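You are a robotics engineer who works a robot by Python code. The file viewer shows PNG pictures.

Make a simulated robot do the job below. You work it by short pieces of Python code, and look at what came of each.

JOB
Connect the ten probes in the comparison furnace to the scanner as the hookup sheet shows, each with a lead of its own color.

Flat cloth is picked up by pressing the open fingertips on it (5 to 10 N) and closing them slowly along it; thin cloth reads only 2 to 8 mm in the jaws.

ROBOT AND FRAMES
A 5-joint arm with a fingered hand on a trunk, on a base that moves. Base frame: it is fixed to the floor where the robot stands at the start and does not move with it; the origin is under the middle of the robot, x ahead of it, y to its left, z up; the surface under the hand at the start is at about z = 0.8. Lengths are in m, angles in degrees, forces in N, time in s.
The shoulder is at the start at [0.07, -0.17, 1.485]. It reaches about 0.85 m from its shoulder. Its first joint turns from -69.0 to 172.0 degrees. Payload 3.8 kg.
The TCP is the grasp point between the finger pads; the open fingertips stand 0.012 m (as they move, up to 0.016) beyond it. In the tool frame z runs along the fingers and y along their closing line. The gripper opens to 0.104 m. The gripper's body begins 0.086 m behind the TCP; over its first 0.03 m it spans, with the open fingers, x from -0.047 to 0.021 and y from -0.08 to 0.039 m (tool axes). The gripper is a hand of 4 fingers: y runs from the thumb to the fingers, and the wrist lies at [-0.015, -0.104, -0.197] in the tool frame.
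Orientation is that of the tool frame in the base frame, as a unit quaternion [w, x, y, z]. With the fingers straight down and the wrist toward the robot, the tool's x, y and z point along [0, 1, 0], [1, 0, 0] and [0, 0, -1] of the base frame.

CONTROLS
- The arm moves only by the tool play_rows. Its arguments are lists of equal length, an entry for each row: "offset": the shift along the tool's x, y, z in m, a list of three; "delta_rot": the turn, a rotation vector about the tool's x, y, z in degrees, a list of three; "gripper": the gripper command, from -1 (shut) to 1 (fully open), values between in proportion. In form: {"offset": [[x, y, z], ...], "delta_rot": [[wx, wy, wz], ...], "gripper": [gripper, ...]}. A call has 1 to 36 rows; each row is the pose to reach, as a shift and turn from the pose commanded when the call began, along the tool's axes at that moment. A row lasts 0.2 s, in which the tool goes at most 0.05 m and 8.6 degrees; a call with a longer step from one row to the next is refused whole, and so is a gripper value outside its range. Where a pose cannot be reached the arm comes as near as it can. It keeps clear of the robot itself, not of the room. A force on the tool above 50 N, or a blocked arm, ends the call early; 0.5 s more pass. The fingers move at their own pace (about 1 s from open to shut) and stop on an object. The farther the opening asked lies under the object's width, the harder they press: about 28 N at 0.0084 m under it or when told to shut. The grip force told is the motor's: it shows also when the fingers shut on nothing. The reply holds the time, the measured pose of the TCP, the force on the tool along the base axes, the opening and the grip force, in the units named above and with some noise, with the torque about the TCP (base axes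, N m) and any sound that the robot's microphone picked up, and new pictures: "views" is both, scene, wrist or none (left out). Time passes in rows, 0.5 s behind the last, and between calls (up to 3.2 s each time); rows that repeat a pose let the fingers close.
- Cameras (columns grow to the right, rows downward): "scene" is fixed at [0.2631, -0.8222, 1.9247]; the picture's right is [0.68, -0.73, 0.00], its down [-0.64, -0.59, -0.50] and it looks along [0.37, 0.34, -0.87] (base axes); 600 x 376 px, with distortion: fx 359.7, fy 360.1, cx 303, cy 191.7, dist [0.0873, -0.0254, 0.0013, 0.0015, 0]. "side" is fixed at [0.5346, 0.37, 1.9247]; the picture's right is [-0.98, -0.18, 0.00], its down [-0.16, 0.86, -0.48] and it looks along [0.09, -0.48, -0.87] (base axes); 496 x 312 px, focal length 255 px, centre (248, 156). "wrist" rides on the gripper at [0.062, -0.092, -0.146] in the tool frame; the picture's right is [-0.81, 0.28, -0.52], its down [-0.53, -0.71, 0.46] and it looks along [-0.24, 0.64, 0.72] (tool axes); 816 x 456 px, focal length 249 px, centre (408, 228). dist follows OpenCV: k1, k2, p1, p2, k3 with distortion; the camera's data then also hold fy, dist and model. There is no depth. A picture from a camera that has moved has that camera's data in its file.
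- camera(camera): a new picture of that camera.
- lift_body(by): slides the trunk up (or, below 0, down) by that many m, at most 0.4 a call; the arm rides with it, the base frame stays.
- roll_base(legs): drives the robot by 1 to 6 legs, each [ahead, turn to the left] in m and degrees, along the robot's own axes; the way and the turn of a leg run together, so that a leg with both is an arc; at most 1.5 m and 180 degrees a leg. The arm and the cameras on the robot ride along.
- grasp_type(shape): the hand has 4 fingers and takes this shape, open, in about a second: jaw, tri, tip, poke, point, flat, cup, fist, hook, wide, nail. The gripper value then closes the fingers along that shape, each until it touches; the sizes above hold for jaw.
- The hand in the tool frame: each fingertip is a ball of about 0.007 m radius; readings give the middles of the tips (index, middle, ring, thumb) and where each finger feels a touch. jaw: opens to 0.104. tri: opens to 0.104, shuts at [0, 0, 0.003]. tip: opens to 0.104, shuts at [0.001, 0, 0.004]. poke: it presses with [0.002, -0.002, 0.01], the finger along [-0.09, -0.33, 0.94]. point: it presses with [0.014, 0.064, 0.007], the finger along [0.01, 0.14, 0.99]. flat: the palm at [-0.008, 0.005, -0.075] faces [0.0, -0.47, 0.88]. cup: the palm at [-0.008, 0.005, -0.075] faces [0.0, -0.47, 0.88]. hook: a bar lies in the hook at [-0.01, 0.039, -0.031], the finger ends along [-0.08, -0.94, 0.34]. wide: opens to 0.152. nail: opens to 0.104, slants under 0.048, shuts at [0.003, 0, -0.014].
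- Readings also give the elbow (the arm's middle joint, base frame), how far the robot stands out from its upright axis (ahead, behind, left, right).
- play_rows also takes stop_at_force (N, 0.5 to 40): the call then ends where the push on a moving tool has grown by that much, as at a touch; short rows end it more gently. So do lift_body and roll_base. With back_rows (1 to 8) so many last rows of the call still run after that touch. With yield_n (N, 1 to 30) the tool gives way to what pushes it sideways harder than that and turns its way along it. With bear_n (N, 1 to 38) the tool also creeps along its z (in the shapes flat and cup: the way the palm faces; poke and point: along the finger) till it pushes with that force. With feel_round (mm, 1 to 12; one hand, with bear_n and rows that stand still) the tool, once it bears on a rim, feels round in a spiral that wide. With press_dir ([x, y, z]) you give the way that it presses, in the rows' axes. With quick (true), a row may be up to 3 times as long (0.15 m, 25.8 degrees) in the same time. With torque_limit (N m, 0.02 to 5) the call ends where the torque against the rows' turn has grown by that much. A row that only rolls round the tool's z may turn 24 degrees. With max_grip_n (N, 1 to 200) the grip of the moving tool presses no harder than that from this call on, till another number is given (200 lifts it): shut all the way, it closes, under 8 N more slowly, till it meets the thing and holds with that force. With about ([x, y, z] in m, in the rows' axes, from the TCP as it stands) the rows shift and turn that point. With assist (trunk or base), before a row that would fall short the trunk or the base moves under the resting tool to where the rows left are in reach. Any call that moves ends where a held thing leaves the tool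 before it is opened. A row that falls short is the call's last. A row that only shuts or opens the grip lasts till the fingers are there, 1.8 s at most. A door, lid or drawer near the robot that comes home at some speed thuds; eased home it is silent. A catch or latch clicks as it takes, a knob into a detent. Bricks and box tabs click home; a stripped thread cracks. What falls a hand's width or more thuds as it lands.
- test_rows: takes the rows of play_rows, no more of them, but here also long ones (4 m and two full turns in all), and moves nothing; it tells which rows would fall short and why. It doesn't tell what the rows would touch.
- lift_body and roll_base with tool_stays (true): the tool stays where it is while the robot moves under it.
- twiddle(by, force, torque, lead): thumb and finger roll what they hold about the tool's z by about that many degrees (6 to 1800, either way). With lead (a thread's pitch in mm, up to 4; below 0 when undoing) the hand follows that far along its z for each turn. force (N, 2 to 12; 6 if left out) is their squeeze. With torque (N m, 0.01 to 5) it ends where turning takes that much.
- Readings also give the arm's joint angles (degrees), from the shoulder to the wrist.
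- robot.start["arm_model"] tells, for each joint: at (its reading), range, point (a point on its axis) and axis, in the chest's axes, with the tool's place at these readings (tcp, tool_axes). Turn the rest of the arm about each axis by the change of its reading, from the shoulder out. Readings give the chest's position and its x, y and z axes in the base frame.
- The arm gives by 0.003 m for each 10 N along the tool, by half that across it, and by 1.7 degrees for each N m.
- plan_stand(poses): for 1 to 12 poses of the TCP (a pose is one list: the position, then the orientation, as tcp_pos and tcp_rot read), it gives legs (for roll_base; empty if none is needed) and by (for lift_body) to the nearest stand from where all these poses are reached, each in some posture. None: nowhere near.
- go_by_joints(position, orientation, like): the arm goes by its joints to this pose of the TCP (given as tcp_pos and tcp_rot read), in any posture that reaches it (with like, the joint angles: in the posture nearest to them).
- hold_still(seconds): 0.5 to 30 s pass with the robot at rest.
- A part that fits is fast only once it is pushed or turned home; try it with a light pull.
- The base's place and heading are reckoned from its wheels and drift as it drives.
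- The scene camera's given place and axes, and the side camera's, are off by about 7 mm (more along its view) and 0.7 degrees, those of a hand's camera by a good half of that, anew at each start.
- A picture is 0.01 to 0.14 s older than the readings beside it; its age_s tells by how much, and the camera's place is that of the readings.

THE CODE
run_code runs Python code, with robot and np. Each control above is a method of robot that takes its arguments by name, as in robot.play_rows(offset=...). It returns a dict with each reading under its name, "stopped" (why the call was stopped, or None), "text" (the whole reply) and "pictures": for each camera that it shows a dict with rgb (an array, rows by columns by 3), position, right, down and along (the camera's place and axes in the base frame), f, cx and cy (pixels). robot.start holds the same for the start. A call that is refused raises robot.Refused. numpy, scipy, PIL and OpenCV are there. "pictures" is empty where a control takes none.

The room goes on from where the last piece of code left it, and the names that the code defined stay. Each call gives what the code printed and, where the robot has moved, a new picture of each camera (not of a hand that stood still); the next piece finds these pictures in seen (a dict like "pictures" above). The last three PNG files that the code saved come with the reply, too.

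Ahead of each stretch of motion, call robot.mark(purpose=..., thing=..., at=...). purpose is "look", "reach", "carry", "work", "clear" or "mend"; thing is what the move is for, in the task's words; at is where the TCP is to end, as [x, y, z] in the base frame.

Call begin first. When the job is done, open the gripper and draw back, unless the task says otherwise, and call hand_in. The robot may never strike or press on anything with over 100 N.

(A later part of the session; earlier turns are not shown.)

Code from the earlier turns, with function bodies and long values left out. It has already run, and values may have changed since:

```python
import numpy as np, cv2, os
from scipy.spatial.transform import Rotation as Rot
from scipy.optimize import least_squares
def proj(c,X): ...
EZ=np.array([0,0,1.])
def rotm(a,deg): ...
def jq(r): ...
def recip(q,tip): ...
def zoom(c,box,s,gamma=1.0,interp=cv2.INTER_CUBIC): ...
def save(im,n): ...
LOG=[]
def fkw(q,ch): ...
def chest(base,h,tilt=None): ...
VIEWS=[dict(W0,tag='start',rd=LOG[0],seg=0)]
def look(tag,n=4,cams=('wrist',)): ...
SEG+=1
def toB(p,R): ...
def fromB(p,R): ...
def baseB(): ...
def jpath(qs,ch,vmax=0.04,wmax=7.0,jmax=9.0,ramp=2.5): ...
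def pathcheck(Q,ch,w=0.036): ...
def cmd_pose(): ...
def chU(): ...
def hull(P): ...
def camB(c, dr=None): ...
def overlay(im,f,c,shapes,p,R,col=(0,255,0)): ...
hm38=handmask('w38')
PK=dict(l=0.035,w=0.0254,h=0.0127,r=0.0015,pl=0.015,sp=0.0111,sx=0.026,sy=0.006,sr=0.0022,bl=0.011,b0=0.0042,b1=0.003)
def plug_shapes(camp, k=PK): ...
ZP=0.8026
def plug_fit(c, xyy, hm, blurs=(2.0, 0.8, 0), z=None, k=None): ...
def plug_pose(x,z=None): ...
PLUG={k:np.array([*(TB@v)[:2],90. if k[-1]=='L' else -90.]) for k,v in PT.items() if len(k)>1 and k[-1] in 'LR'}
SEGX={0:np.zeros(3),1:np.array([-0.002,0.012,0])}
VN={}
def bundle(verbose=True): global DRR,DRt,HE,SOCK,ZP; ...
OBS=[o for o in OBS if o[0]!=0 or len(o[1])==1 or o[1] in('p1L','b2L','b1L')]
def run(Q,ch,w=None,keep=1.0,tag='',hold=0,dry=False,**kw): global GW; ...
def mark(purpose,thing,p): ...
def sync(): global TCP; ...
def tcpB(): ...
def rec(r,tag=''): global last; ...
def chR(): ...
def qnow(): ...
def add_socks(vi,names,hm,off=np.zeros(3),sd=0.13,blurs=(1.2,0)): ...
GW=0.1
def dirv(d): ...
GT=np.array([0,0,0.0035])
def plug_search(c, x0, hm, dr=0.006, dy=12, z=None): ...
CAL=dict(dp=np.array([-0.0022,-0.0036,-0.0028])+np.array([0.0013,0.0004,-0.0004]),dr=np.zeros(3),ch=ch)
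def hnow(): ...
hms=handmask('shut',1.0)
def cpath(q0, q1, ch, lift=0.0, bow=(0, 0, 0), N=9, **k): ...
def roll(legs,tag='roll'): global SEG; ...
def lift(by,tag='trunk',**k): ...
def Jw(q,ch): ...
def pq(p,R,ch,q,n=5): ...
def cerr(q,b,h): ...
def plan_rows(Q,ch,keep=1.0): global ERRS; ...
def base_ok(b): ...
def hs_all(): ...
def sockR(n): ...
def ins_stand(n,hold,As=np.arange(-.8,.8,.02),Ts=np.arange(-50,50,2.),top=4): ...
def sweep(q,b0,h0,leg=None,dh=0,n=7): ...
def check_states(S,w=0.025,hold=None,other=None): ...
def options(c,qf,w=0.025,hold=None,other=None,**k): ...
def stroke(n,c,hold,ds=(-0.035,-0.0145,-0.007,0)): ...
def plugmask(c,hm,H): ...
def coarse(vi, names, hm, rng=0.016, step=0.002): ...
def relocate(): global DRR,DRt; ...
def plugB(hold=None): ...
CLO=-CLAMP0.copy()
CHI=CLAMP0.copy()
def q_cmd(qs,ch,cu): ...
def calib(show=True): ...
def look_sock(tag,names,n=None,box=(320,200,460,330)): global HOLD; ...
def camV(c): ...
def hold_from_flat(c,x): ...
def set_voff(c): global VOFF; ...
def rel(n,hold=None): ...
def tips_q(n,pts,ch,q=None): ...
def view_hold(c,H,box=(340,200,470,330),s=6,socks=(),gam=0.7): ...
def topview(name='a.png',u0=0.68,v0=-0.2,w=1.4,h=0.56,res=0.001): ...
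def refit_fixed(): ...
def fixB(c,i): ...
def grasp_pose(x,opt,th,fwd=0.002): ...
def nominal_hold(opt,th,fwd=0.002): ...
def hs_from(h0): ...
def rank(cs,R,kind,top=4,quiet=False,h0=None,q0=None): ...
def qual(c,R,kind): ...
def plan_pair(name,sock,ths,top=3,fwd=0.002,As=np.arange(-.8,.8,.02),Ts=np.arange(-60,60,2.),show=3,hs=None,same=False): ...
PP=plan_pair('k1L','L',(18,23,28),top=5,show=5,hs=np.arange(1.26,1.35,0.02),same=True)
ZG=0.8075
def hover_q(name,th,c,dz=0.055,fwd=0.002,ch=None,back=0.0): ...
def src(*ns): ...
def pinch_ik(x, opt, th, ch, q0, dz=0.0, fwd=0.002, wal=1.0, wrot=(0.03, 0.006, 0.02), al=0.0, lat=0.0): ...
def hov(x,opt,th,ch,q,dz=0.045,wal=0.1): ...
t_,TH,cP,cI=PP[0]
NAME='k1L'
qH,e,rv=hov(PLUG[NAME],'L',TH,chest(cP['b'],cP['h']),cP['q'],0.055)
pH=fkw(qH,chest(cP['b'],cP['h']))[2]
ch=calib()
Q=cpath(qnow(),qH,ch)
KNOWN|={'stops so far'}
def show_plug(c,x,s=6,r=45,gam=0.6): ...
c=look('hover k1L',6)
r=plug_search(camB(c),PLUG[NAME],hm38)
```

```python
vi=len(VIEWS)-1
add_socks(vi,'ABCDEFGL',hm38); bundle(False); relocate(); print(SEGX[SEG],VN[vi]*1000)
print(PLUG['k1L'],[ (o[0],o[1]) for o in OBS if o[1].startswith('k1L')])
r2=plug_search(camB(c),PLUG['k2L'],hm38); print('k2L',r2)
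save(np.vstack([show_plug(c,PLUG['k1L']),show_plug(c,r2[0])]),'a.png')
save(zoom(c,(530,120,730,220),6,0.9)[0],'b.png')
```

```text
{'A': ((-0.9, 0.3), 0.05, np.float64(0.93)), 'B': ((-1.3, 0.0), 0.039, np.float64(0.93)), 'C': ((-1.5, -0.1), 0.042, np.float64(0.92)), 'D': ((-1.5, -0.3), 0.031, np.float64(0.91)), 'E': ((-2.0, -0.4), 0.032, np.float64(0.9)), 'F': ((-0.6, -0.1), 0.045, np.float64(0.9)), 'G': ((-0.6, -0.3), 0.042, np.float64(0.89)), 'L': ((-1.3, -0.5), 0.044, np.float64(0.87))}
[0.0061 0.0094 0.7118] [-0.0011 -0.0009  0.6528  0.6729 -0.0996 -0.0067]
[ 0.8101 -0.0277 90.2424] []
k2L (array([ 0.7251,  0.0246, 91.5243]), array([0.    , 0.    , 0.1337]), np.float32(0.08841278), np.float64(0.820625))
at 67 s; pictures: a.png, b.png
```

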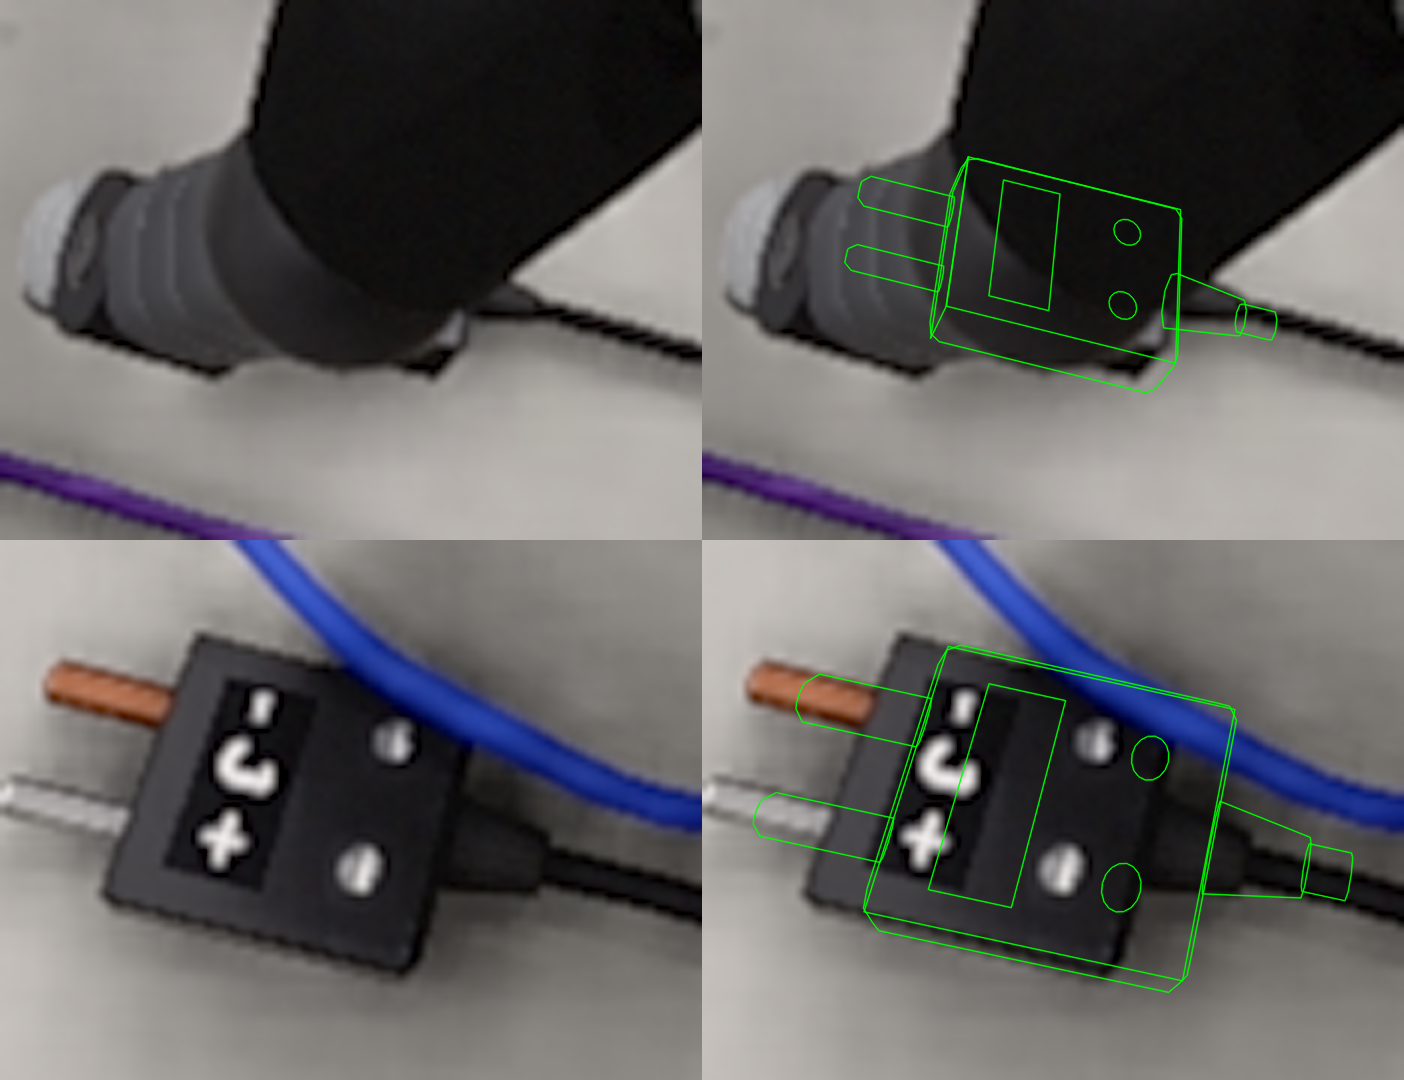

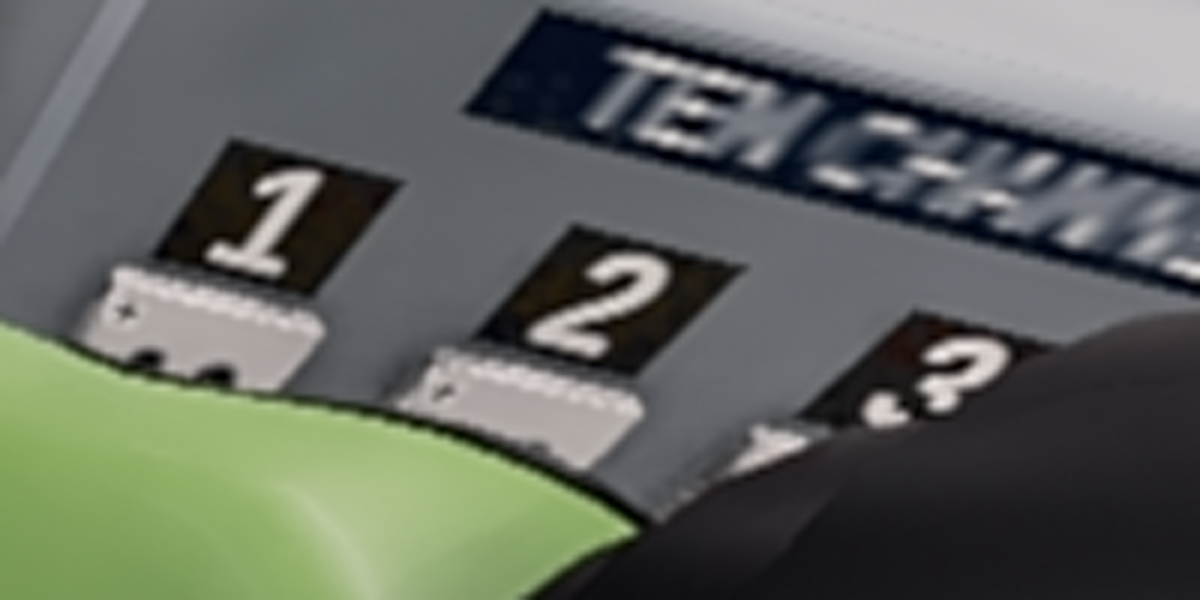

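```python
def colour_like(c,col):
    I=c['f32']; r,g,b=I[...,0],I[...,1],I[...,2]; mx=I.max(-1); mn=I.min(-1); sat=(mx-mn)/(mx+8)
    hue=cv2.cvtColor((I/255).astype(np.float32),cv2.COLOR_RGB2HSV)[...,0]
    bench=(sat<0.2)&(mx>85)
    if col=='k': on=(mx<72)&(sat<0.35)
    else:
        h0={'b':228,'p':272,'y':48,'o':13}[col]; on=(np.abs((hue-h0+180)%360-180)<17)&(sat>0.35)
    return on.astype(np.float32)-0.8*bench
def find_plug(c,name,hm,x0=None,dr=0.012,dy=15,z=None,refine=True):
    cb=camB(c); L=colour_like(c,name[0])*hm; x0=np.array(PLUG[name] if x0 is None else x0,float); k=PK
    C=np.array([[x,y,z_] for x in(-k['l']+.0006,-.0006) for y in(-k['w']/2+.0006,k['w']/2-.0006) for z_ in(-k['h']/2+.0006,k['h']/2-.0006)])
    S=np.pad(np.cumsum(L,1),((0,0),(1,0)))
    def score(x):
        p,R=plug_pose(x,z); H=hull(proj(cb,p+C@R.T)); ys=np.arange(max(0,int(H[:,1].min())),min(455,int(H[:,1].max()))+1)
        if not len(ys): return -1e9
        a,b=H,np.roll(H,-1,0); t=(ys[:,None]+.5-a[:,1])/(b[:,1]-a[:,1]+1e-9); X=np.where((t>=0)&(t<=1),a[:,0]+t*(b[:,0]-a[:,0]),np.nan); ok=np.isfinite(X).any(1)
        if not ok.any(): return -1e9
        lo,hi=np.clip(np.nanmin(X[ok],1),0,815.99),np.clip(np.nanmax(X[ok],1),0,815.99); ys=ys[ok]
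        F=lambda v:S[ys,v.astype(int)]+(v%1)*L[ys,v.astype(int)]
        return (F(hi)-F(lo)).sum()
    g=np.arange(-dr,dr+1e-6,0.003); x=max([x0+[a,b,t] for a in g for b in g for t in np.arange(-dy,dy+.1,7.5)],key=score)
    for st,sy in((0.001,2.5),(0.0004,1)):
        g=np.arange(-2,3)*st; x=max([x+[a,b,t] for a in g for b in g for t in np.arange(-2,3)*sy],key=score)
    if not refine: return x
    r=plug_fit(cb,x,hm,blurs=(0.8,0),z=z)
    print(name,'coarse',x.round(4),'fine',r and (r[0].round(4),r[1].round(4),round(float(r[2]),3),round(float(r[3]),2)),'was',x0.round(4))
    return r[0] if r else x
x=find_plug(c,'k2L',hm38,(0.725,0.03,90)); PLUG['k2L']=x
x1=find_plug(c,'k1L',hm38,dr=0.003,dy=0,refine=False); print(x1)
save(show_plug(c,x),'a.png')
PLUG['k1L']=np.array([0.812,-0.027,90.2])
ch=calib(); q=qnow()
for al,dz in((0.016,0.028),(0.005,0.012),(0,0.003),(0,0)):
    q,e,rv=pinch_ik(PLUG['k1L'],'L',TH,ch,q,dz,al=al,wrot=(0.03,0.006,0.02) if dz<0.02 else (0.02,0.01,0.02)); print(q.round(),e.round(1),rv.round(1),cerr(q,baseB(),hnow())[0].round(3))
```

```text
k2L coarse [ 0.7214  0.019  87.    ] fine (array([ 0.7211,  0.0194, 87.687 ]), array([0.0001, 0.0001, 0.195 ]), 0.072, 0.82) was [ 0.725  0.03  90.   ]
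[ 0.8139 -0.0335 97.2424]
calib dp [ 1.1  1.8 -1. ] dr [ 0.1 -0.1 -0. ] err 8.5 bias [-0.1  1.5  7.8 -8.6  0.1] needed [ -0.1   1.6   8.7 -10.5   0.2]
[-50.  88.  97. -29. 145.] [ 0.1 -0.1 -0.1] [-0.2  5.  -1. ] 0.017
[-45.  80.  93. -23. 136.] [ 0. -0. -0.] [ 0.1  2.1 -0. ] 0.02
[-43.  76.  91. -21. 133.] [ 0. -0. -0.] [ 0.   0.7 -0. ] 0.021
[-41.  74.  90. -19. 131.] [-0.  0.  0.] [-0.  -0.1  0. ] 0.022
at 67 s; pictures: scene, wrist, side, a.png
```

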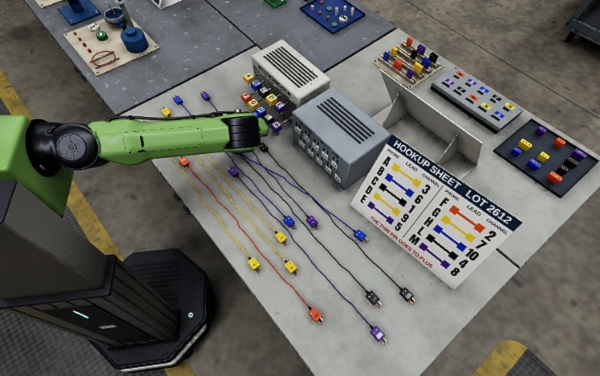

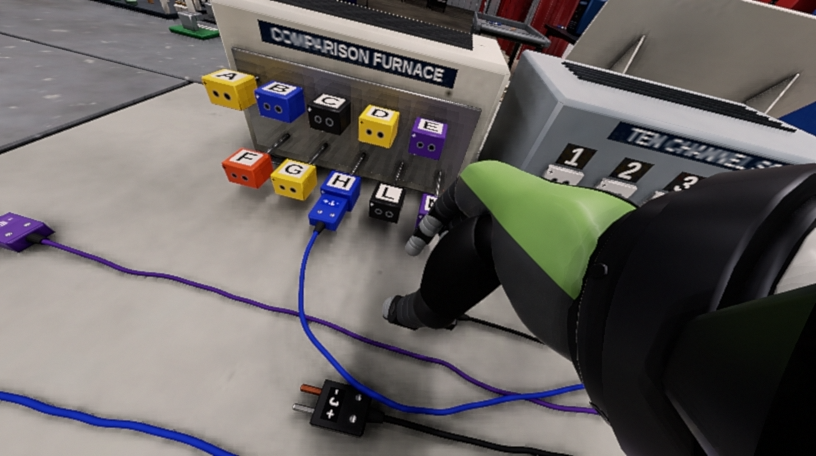

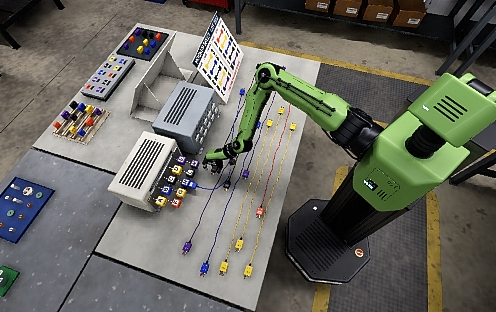

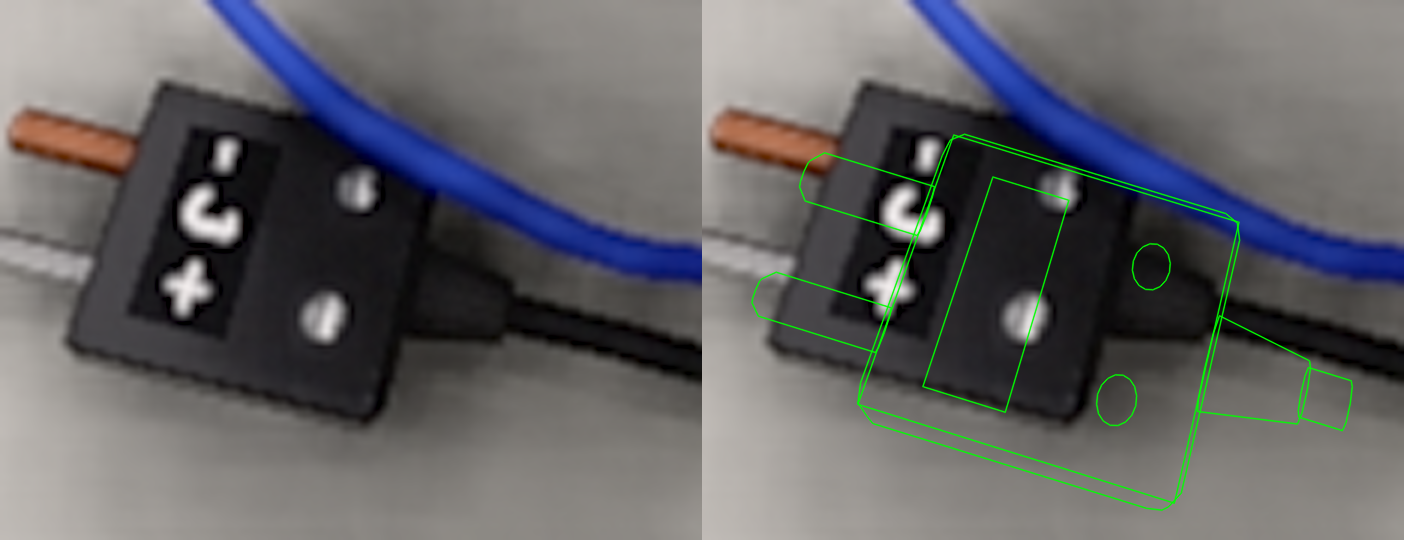

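```python
print([c['f32'][y,x_].round().tolist() for x_,y in((350,405),(322,400),(385,440),(380,395),(300,430),(440,340))])
def colour_like(c,col):
    I=c['f32']; mx=I.max(-1); mn=I.min(-1); sat=(mx-mn)/(mx+8)
    hue=cv2.cvtColor((I/255).astype(np.float32),cv2.COLOR_RGB2HSV)[...,0]
    if col=='k':
        m8=mx.astype(np.uint8); op=cv2.morphologyEx(m8,cv2.MORPH_OPEN,np.ones((7,7),np.uint8)).astype(np.float32)
        bg=cv2.GaussianBlur(cv2.morphologyEx(m8,cv2.MORPH_CLOSE,cv2.getStructuringElement(cv2.MORPH_ELLIPSE,(71,71))).astype(np.float32),(0,0),5)
        return np.clip((0.45-op/bg)*8,-1,1)*(sat<0.45)
    h0={'b':228,'p':272,'y':48,'o':13}[col]; on=(np.abs((hue-h0+180)%360-180)<17)&(sat>0.35)
    return on.astype(np.float32)-0.8*(sat<0.2)
x=find_plug(c,'k2L',hm38,(0.725,0.03,90)); PLUG['k2L']=x
L=colour_like(c,'k')*hm38; save(np.vstack([show_plug(c,x),cv2.cvtColor(cv2.resize(((L[300:456,200:668]+1)*127).astype(np.uint8),(1404,468)),cv2.COLOR_GRAY2RGB)]),'a.png')
```

```text
[[6.0, 6.0, 7.0], [32.0, 31.0, 33.0], [79.0, 76.0, 71.0], [7.0, 15.0, 87.0], [147.0, 141.0, 135.0], [121.0, 115.0, 111.0]]
k2L coarse [ 0.7244  0.031  90.    ] fine (array([ 0.7251,  0.0311, 90.9977]), array([0.    , 0.    , 0.1038]), 0.042, 0.82) was [ 0.725  0.03  90.   ]
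at 67 s; pictures: a.png
```

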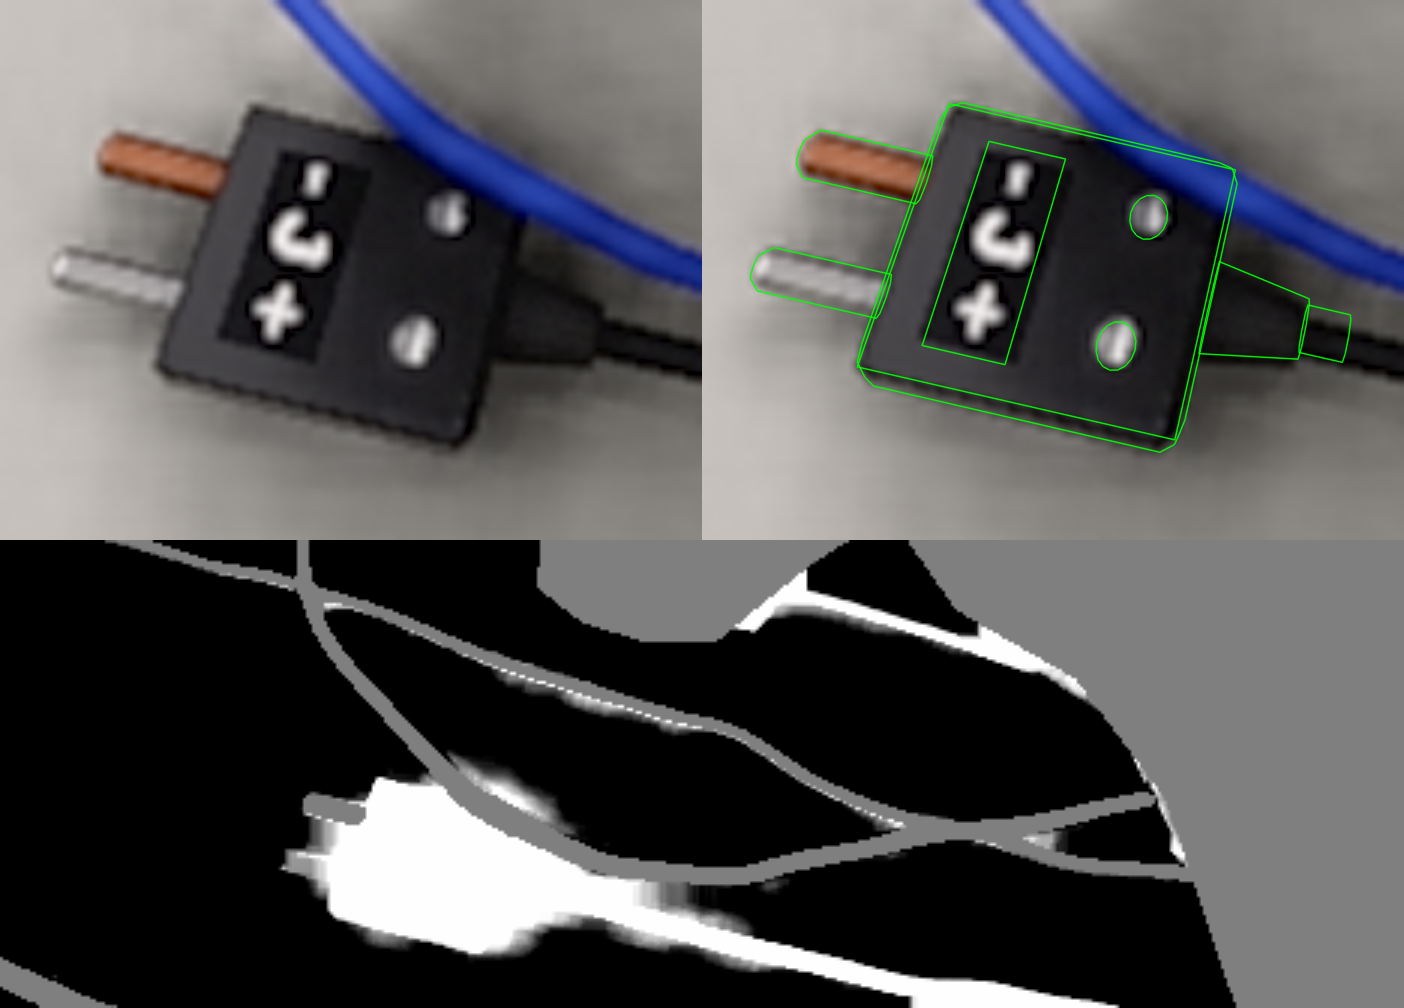

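```python
def descend(name,th,ch,dz=0.003,keep=0.5,fwd=0.002,w=None,lat=0.0,**kw):
    x=PLUG[name]; opt=name[-1]; q=qnow(); p,R=tcpB(); e1=dirv(x[2]); G=p+R@GT; al0=(G[:2]-x[:2])@e1[:2]-fwd; dz0=G[2]-ZG; qs=[q]
    for s,z in((0.5,0.5*(dz0+0.012)),(0.12,0.013),(0,dz)):
        if z>dz0-0.006 and s: continue
        q,e,rv=pinch_ik(x,opt,th,ch,q,z,al=al0*s,fwd=fwd,lat=lat,wrot=(0.03,0.006,0.02) if z<0.02 else (0.02,0.01,0.02)); qs.append(q)
    print('end',q.round(),e.round(1),rv.round(1))
    Q=jpath(qs,ch,vmax=0.016,wmax=5,jmax=6,ramp=2.5); pathcheck(Q,ch,GW if w is None else w)
    return run(Q,ch,keep=keep,tag='down to '+name,w=w,**kw)
def ftips():
    p,R=tcpB(); T=p+np.array(last['fingertips'])[[0,3]]@R.T; return T
mark('reach','black lead, probe end',grasp_pose(PLUG[NAME],'L',TH)[0])
descend(NAME,TH,ch); print(ERRS); print(ftips())
c=look('at k1L',6); x=find_plug(c,NAME,hm38,dr=0.006); save(show_plug(c,x),'a.png')
```

```text
end [-43.  76.  91. -21. 133.] [ 0. -0. -0.] [ 0.   0.7 -0. ]
7 rows; hand 0.015 table 11 @ 6 arm 0.202 table min tcp z 0.814 smin 0.075
[down to k1L] 7 rows; miss mm [ 5.7 -8.1  0.1] deg [-0.44 -0.21 -0.47]
tcpB [ 0.8177 -0.0347  0.8138] q [-42.8  76.3  89.8 -20.3 133.1] F [-0.453   0.3388  0.3   ] w 0.0366 ff 0.1 base [ 0.104 -0.026 56.912] tilt [ 1.88 -1.23] stop None
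[10, 11, 14, 16, 18, 20, 21]
[[ 0.8443 -0.0334  0.8105]
 [ 0.7906 -0.0336  0.8117]]
k1L coarse [ 0.8136 -0.027  90.7   ] fine (array([ 0.8136, -0.0271, 91.1129]), array([0.0001, 0.0001, 0.1758]), 0.043, 0.62) was [ 0.812 -0.027 90.2  ]
at 69 s; pictures: scene, wrist, side, a.png
```

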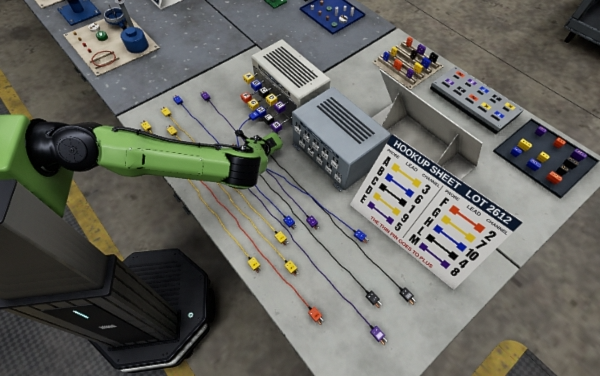

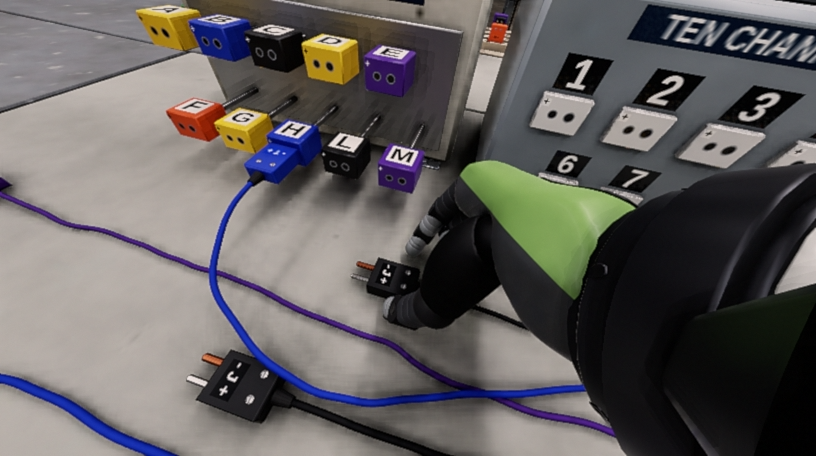

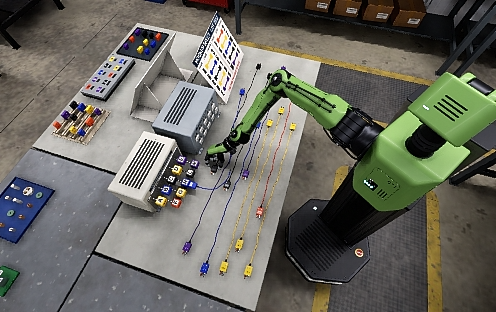

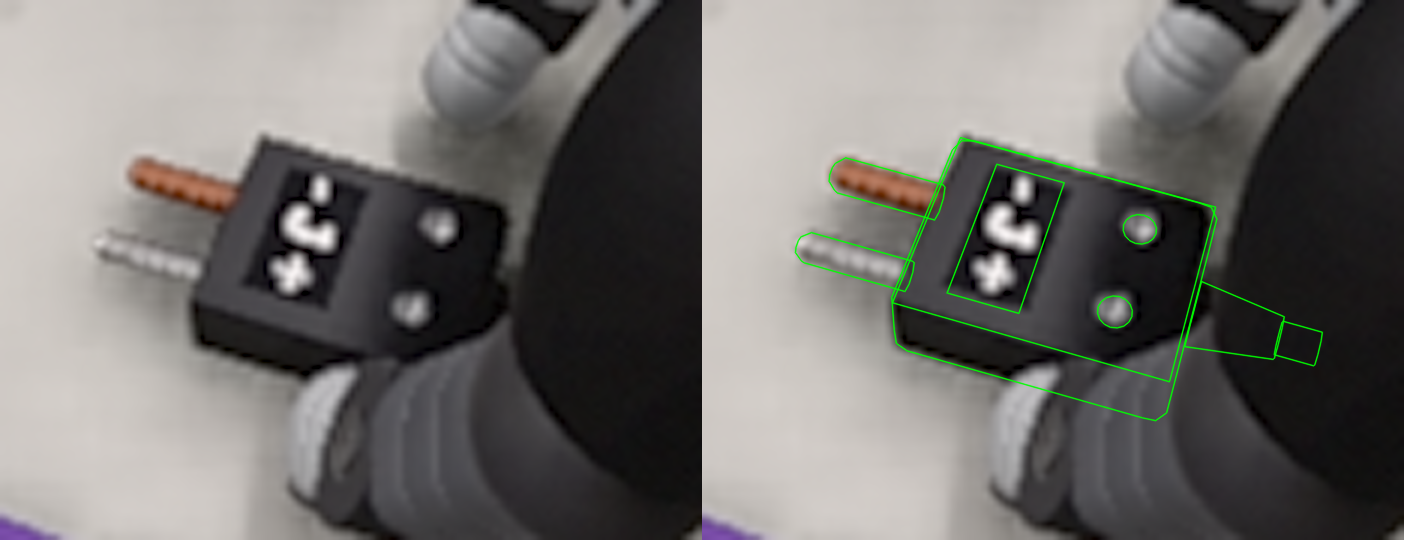

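```python
PLUG[NAME]=x
old=dict(CAL); print(CLO,CHI); qa=qnow(); ch=calib(); print(CLO,CHI)
cu=chU(); qc=pq(*CAL['cmd'],cu,qa,8); print('qc',qc.round(2),'qa',qa.round(2),'read',jq(last)); print('gap',((CAL['cmd'][0]-tcpB()[0])*1000).round(1),np.degrees(Rot.from_matrix(CAL['cmd'][1]@tcpB()[1].T).as_rotvec()).round(2))
p,R=fkw(qc,cu)[2:]; print('cmd off manifold',((CAL['cmd'][0]-p)*1000).round(1))
print(last['text']); print(np.linalg.svd(Jw(qa,ch))[1])
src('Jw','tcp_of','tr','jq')
```

```text
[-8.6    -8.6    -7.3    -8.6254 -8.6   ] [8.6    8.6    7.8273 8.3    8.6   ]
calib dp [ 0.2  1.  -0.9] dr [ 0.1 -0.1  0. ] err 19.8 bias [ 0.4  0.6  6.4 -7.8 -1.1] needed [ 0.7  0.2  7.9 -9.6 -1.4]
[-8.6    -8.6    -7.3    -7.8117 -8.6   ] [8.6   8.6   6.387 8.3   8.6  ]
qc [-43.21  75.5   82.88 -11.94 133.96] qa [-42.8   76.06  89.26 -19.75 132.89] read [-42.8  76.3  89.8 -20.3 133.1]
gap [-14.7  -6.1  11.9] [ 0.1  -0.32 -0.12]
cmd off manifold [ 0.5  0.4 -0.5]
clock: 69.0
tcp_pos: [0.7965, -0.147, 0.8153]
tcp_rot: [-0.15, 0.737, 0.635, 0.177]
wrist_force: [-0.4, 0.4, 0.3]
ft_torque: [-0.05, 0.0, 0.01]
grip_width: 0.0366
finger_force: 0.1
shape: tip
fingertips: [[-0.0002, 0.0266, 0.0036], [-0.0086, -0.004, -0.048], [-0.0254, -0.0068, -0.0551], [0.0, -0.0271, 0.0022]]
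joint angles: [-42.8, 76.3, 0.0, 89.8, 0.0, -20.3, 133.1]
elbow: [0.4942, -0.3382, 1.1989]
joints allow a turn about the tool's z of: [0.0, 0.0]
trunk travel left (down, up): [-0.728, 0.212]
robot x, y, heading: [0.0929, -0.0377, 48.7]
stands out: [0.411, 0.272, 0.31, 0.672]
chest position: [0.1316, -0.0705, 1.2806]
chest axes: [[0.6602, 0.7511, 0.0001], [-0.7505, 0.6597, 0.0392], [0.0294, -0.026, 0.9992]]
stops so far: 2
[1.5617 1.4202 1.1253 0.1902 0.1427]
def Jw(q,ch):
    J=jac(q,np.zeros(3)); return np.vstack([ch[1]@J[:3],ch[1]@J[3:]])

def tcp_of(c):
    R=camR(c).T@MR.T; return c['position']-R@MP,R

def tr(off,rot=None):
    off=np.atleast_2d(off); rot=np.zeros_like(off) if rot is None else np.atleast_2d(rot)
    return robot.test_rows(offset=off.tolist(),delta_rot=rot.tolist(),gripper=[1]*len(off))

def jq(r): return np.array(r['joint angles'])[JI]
at 69 s; pictures: scene, wrist, side
```

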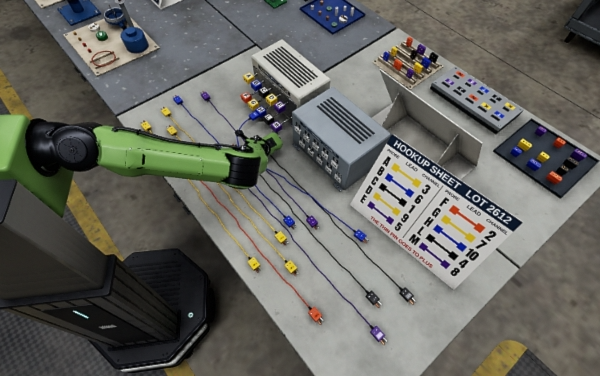

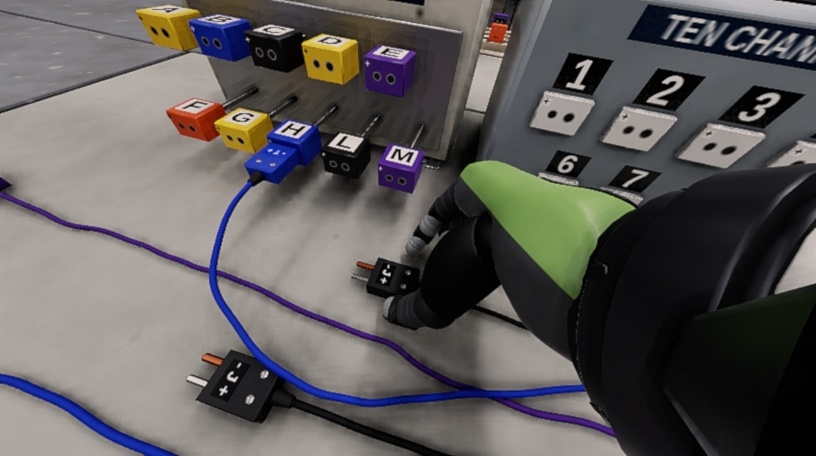

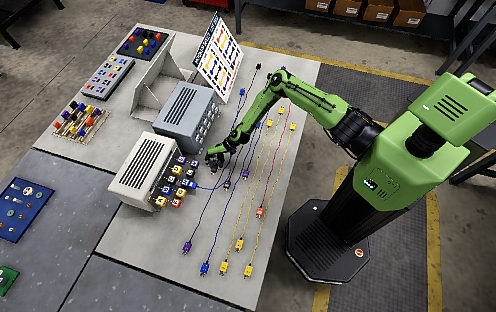

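```python
DATA=[]
def keep_state():
    DATA.append(dict(cmd=CAL['cmd'],act=tcpB(),ch=CAL['ch'],cu=chU(),q=qnow().copy(),read=jq(last),tag=last['tag'],F=last['wrist_force']))
keep_state()
_l,_T=last,TCP
def at_log(i):
    global last,TCP
    last=LOG[i]; TCP=last['TCP']
at_log(-2); DATA.append(dict(cmd=old['cmd'],act=None,ch=None,cu=None,tag='hover'))
d=DATA[-1]; d.update(act=tcpB(),ch=chR(),cu=chU(),q=qnow().copy(),read=jq(last))
for i,b in((-5,[-2.4,0,8.5,-7.8,2.6]),(-4,[-2.4,0,8.2,-7.9,2.5])):
    at_log(i); cu=chU(); q=qnow().copy(); DATA.append(dict(cmd=fkw(q-b,cu)[2:],act=tcpB(),ch=chR(),cu=cu,q=q,read=jq(last),tag=last['tag']))
last,TCP=_l,_T
def settle(cmd,ch,cu,q0,kind,C,lam,rho,leak=0,n=400):
    Wt=np.r_[1,1,1,rho,rho,rho]; qc=pq(*cmd,cu,q0,8); b=np.zeros(5); q=qc.copy()
    for o in range(4):
        E,W,pp,RR=fkw(q,ch); e0=np.r_[cmd[0]-pp,Rot.from_matrix(cmd[1]@RR.T).as_rotvec()]*Wt; J=Jw(q,ch)*Wt[:,None]; b0=b.copy()
        P=np.linalg.solve(J.T@J+lam**2*np.eye(5),J.T); g=P@e0; A=P@J; Cr=np.radians(C)
        for i in range(n):
            b=b+0.5*(g-A@(b-b0))-leak*b
            if kind=='clip': b=np.clip(b,-Cr,Cr)
            elif kind=='max': b*=min(1,Cr/np.abs(b).max())
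            else: b*=min(1,Cr/np.linalg.norm(b))
        q=qc+np.degrees(b)
    return q,np.degrees(b)
def resid(kind,C,lam,rho,leak=0):
    out=[]
    for d in DATA:
        q,b=settle(d['cmd'],d['ch'],d['cu'],d['q'],kind,C,lam,rho,leak,120); p,R=fkw(q,d['ch'])[2:]; out.append(np.r_[(p-d['act'][0])*1000,Rot.from_matrix(R@d['act'][1].T).as_rotvec(degrees=True)*3])
    return np.array(out)
for kind,C0 in(('clip',8.6),('max',8.6),('norm',11.5)):
    for l0,r0 in((0.03,1.0),(0.2,0.4)):
        s=least_squares(lambda x:resid(kind,x[0],np.exp(x[1]),np.exp(x[2])).ravel(),[C0,np.log(l0),np.log(r0)],diff_step=1e-3,max_nfev=15)
        print(kind,s.x[0].round(2),np.exp(s.x[1:]).round(3),'rms',np.sqrt((s.fun**2).mean()).round(2),np.linalg.norm(s.fun.reshape(-1,6)[:,:3],axis=1).round(1))
```

```text
clip 8.19 [0.285 0.548] rms 1.67 [6.7 1.1 1.7 3.1]
clip 8.19 [0.285 0.548] rms 1.67 [6.7 1.1 1.7 3.1]
max 8.91 [0.    0.336] rms 2.67 [4.6 6.  4.  6.6]
max 8.91 [0.    0.336] rms 2.67 [4.6 6.  4.  6.6]
norm 11.95 [0.   0.29] rms 2.58 [4.3 5.4 3.7 6.4]
norm 11.95 [0.   0.29] rms 2.58 [4.3 5.4 3.7 6.4]
at 69 s; pictures: none, as the robot has not moved
```

```python
for d in DATA:
    pu,Ru=fkw(d['q'],d['cu'])[2:]; Cb=d['cu'][1]; e=d['cmd'][0]-d['act'][0]; er=Rot.from_matrix(d['cmd'][1]@d['act'][1].T).as_rotvec(degrees=True)
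    o=pu-d['cmd'][0]; orr=Rot.from_matrix(Ru@d['cmd'][1].T).as_rotvec(degrees=True); w,_=recip(d['q'],np.zeros(3)); qc=pq(*d['cmd'],d['cu'],d['q'],8)
    print(d['tag'],'chest axes: off',(Cb.T@o*1000).round(1),round(np.linalg.norm(o)*1000,1),(Cb.T@orr).round(2),'| err',(Cb.T@e*1000).round(1),round(np.linalg.norm(e)*1000,1),(Cb.T@er).round(2),'| null',w.round(2),'| b',(d['q']-qc).round(1),'bread',(d['read']-qc).round(1))
    J=Jw(d['q'],d['ch']); U,S,Vt=np.linalg.svd(J); ee=np.r_[e,np.radians(er)]; print('    sv',S.round(2),'e in U (mm)',(U.T@ee*1000).round(1),'b in V',(Vt@(d['q']-qc)).round(1))
for l in LOG:
    at_log(LOG.index(l) if False else [i for i,m in enumerate(LOG) if m is l][0]) if 'TCP' in l else None
    if 'TCP' in l: print(l['tag'],(qnow()-jq(l)).round(1),end='; ')
last,TCP=_l,_T
```

```text
down to k1L chest axes: off [12.4 23.9  6.9] 27.8 [-2.03  0.28  0.13] | err [-13.1   9.   11.9] 19.8 [-0.21 -0.26 -0.12] | null [ 0.77 -0.14 -0.6   0.05  0.16 -0.02] | b [ 0.4  0.6  6.4 -7.8 -1.1] bread [ 0.4  0.8  6.9 -8.4 -0.9]
    sv [1.56 1.42 1.13 0.19 0.14] e in U (mm) [-0.3  0.3  2.1 -7.6 -0.6 19.2] b in V [  0.5  -1.    0.6 -10.    1.2]
hover chest axes: off [ 2.9 35.5 11.1] 37.3 [-1.56  0.06  0.59] | err [-4.7 -0.4  7.1] 8.5 [-0.68 -0.07 -0.59] | null [-0.63 -0.16  0.75  0.08  0.01  0.06] | b [-0.1  1.5  7.8 -8.6  0.1] bread [-0.8  2.9  7.9 -8.8  1.6]
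    sv [1.5  1.41 1.18 0.19 0.07] e in U (mm) [-15.1   0.6   1.5   6.5  -0.1   6.8] b in V [-0.1 -1.   0.6 11.7 -1. ]
let go chest axes: off [ 3.7 26.6 17.2] 31.9 [-1.67  0.57 -1.05] | err [2.4 8.4 6.1] 10.7 [-0.58 -0.85  1.4 ] | null [-0.91  0.24  0.15  0.11 -0.24  0.13] | b [-2.4  0.   8.5 -7.8  2.6] bread [-2.6  0.   9.5 -9.1  2.8]
    sv [1.66 1.42 0.9  0.35 0.18] e in U (mm) [-25.8  11.1  11.   -2.    9.2  -6.2] b in V [ 0.1 -1.1  0.4 -0.4 12. ]
trunk chest axes: off [ 1.8 26.3 16.4] 31.0 [-1.5   0.85 -1.3 ] | err [4.9 8.4 8.4] 12.8 [-0.73 -1.29  1.74] | null [-0.91  0.25  0.15  0.11 -0.24  0.12] | b [-2.4  0.   8.2 -7.9  2.5] bread [-2.7  0.   9.7 -9.7  2.7]
    sv [1.66 1.42 0.89 0.35 0.18] e in U (mm) [-36.   13.3  12.   -1.4   9.6  -6.8] b in V [ 0.3 -1.2  0.3 -0.3 11.8]
down [-0.3  0.1 -0.1  0.4  0.2]; hold [-0.2 -0.  -0.2  0.4  0.1]; slide [-0.3  0.2 -0.1  0.4  0.2]; around [-0.  -0.  -0.3  0.2 -0. ]; grip [ 0.2 -0.1 -0.4  0.2 -0.1]; lift [ 0.2 -0.5 -0.5  0.5 -0.7]; roll [-0.3  0.4 -0.   0.1  0.4]; swing [-0.  -0.  -0.5  0.5 -0. ]; roll [ 0.   0.1 -0.5  0.5  0. ]; rise [-0.3 -0.   0.   0.   0.2]; trunk [-0.2 -0.1 -0.4  0.5  0.1]; line up [ 0.   0.  -0.6  0.7 -0.1]; push [-0.  -0.  -0.1  0.1  0. ]; home [ 0.   0.  -0.   0.1 -0.1]; home2 [ 0.1  0.2 -0.3  0.2 -0.2]; let go [ 0.2 -0.  -1.   1.3 -0.2]; trunk [ 0.3 -0.  -1.5  1.8 -0.2]; to k1L [ 0.2 -0.5 -0.1  0.1 -0.6]; roll [ 0.7 -1.4 -0.1  0.2 -1.6]; down to k1L [-0.  -0.2 -0.5  0.6 -0.2];
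at 69 s; pictures: none, as the robot has not moved
```

```python
def settle2(cmd,ch,cu,q0,mu,rho,C=90,qc=None):
    Wt=np.r_[1,1,1,rho,rho,rho]; qc=pq(*cmd,cu,q0,8) if qc is None else qc
    def f(b):
        E,W,pp,RR=fkw(qc+b,ch); return np.r_[np.r_[cmd[0]-pp,Rot.from_matrix(cmd[1]@RR.T).as_rotvec()]*Wt,mu*np.radians(b)]*1000
    b=least_squares(f,np.zeros(5),bounds=(-C,C)).x; return qc+b,b
def resid2(*a):
    out=[]
    for d in DATA:
        q,b=settle2(d['cmd'],d['ch'],d['cu'],d['q'],*a); p,R=fkw(q,d['ch'])[2:]; out.append(np.r_[(p-d['act'][0])*1000,Rot.from_matrix(R@d['act'][1].T).as_rotvec(degrees=True)*3])
    return np.array(out)
for C in(90,8.6):
    s=least_squares(lambda x:resid2(*np.exp(x),C).ravel(),np.log([0.08,0.5]),diff_step=1e-2,max_nfev=25); print(C,np.exp(s.x).round(3),'rms',np.sqrt((s.fun**2).mean()).round(2)); print(s.fun.reshape(-1,6).round(1))
s=least_squares(lambda x:resid('clip',x[0],np.exp(x[1]),np.exp(x[2]),np.exp(x[3])).ravel(),[9,np.log(.1),np.log(.5),np.log(0.03)],diff_step=1e-3,max_nfev=25); print(s.x[0],np.exp(s.x[1:]),np.sqrt((s.fun**2).mean())); print(s.fun.reshape(-1,6).round(1))
```

```text
90 [0.077 0.274] rms 3.17
[[-3.7 -0.4 -0.3  0.4  3.2  2. ]
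 [ 4.1 -1.6 -0.1  0.4 -0.4 -0.1]
 [-0.3  6.4  3.   2.   0.1  2.9]
 [ 0.1  8.9  5.2  3.1 -0.6  3.9]]
8.6 [0.061 0.294] rms 3.0
[[-4.7  0.7  0.4 -0.6  2.7  0.9]
 [ 3.  -1.3  0.5 -0.1 -1.  -0.7]
 [ 0.8  6.   2.6  2.2  0.6  2.2]
 [ 1.3  8.6  4.7  3.4 -0.1  3.2]]
8.406662907763906 [0.0717 0.6664 0.0614] 0.9617217043737103
[[-2.8  1.5 -0.3  0.1  0.5 -0.4]
 [ 0.9 -0.6 -0.3  0.4  0.1 -0.4]
 [-0.1 -1.1 -2.1 -0.6  0.2  0.3]
 [ 0.3  1.4 -0.2  0.5 -0.4  1.2]]
at 69 s; pictures: none, as the robot has not moved
```

```python
MOD=dict(C=8.45,lam=0.07,rho=0.67,kap=0.122)
def q_cmd(qs,ch,cu,m=None):
    m=m or MOD; qs=np.array(qs,float); Wt=np.r_[1,1,1,[m['rho']]*3]; p,R=fkw(qs,ch)[2:]; J=Jw(qs,ch)*Wt[:,None]; P=np.linalg.solve(J.T@J+m['lam']**2*np.eye(5),J.T); C=np.radians(m['C']); b=np.zeros(5)
    for o in range(4):
        qc=qs-np.degrees(b); pu,Ru=fkw(qc,cu)[2:]; g=P@(np.r_[pu-p,Rot.from_matrix(Ru@R.T).as_rotvec()]*Wt); A=P@(Jw(qc,cu)*Wt[:,None]); b0=b.copy()
        for i in range(25): b=np.clip(b+0.7*(g-A@(b-b0)-m['kap']*b),-C,C)
    return qs-np.degrees(b)
def calib(show=True,store=True):
    ch=chR(); cu=chU(); cp_=toB(*cmd_pose()); q=qnow(); qu=q_cmd(q,ch,cu); p,R=fkw(qu,cu)[2:]
    CAL.update(dp=cp_[0]-p,dr=Rot.from_matrix(cp_[1]@R.T).as_rotvec(),ch=ch,cmd=cp_,at=len(LOG))
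    if store and not last.get('kept') and not last['stopped']: keep_state(); last['kept']=1
    if show: print('calib dp',(CAL['dp']*1000).round(1),'dr',np.degrees(CAL['dr']).round(1),'err',round(np.linalg.norm(cp_[0]-tcpB()[0])*1000,1),'bias',(q-pq(*cp_,cu,q,8)).round(1))
    return ch
last['kept']=1
def mres(m,ds=None):
    out=[]
    for d in ds or DATA:
        qc=pq(*d['cmd'],d['cu'],d['q'],8); qu=q_cmd(d['q'],d['ch'],d['cu'],m); a,Ra=fkw(qc,d['cu'])[2:]; b,Rb=fkw(qu,d['cu'])[2:]
        out.append(np.r_[(a-b)*1000,Rot.from_matrix(Ra@Rb.T).as_rotvec(degrees=True)*3])
    return np.array(out)
print(mres(MOD).round(1))
ch=calib()
def pinch(name,th,ch,fwd=0.002,dz=0.0,lat=0.0):
    q0=qnow(); q,e,rv=pinch_ik(PLUG[name],name[-1],th,ch,q0,dz,fwd=fwd,lat=lat); print('pinch',q.round(),e.round(1),rv.round(1))
    Q=[q0+(q-q0)*s for s in(0.4,0.8,1,1)]
    return run(Q,ch,w=[GW,GW-0.002,GW-0.006,0.0],tag='pinch '+name)
robot.mark(purpose='reach',thing='black lead, probe end',at=[round(float(v),4) for v in fromB(*grasp_pose(PLUG[NAME],'L',TH))[0]])
pinch(NAME,TH,ch); print(ftips(),ERRS)
c=look('held k1L',6); x=find_plug(c,NAME,hms,dr=0.003,dy=7.5); save(show_plug(c,x),'a.png')
```

```text
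[[-2.5  1.7 -0.5  0.1  0.5 -0.4]
 [ 0.4 -0.4 -0.2  0.4  0.2 -0.3]
 [-0.2 -1.  -2.  -0.6  0.2  0.4]
 [ 0.3  1.8 -0.1  0.5 -0.4  1.3]]
calib dp [-2.   2.1 -1.1] dr [ 0.   0.2 -0.1] err 19.8 bias [ 0.4  0.6  6.4 -7.8 -1.1]
pinch [-40.  73.  88. -17. 130.] [-0.  0.  0.] [-0.1 -1.2 -0. ]
[pinch k1L] 4 rows; miss mm [1.8 1.2 1.4] deg [-0.03 -0.45  0.03]
tcpB [ 0.8154 -0.0256  0.812 ] q [-40.2  73.3  88.8 -17.7 129.8] F [1.0744 0.2561 4.6   ] w 0.0201 ff 19.1 base [ 0.104 -0.026 56.912] tilt [ 1.83 -1.22] stop None
['touch: [[-0.003, 0.0167, 0.0098], -, -, [-0.0021, -0.0172, 0.0071]]']
[[ 0.8329 -0.0234  0.8075]
 [ 0.7953 -0.0238  0.8105]] [20, 20, 20, 20]
k1L coarse [ 0.8166 -0.0237 91.1129] fine (array([ 0.8155, -0.027 , 88.5358]), array([0.0001, 0.0001, 0.3108]), 0.045, 0.35) was [ 0.8136 -0.0271 91.1129]
at 71 s; pictures: scene, wrist, side, a.png
```

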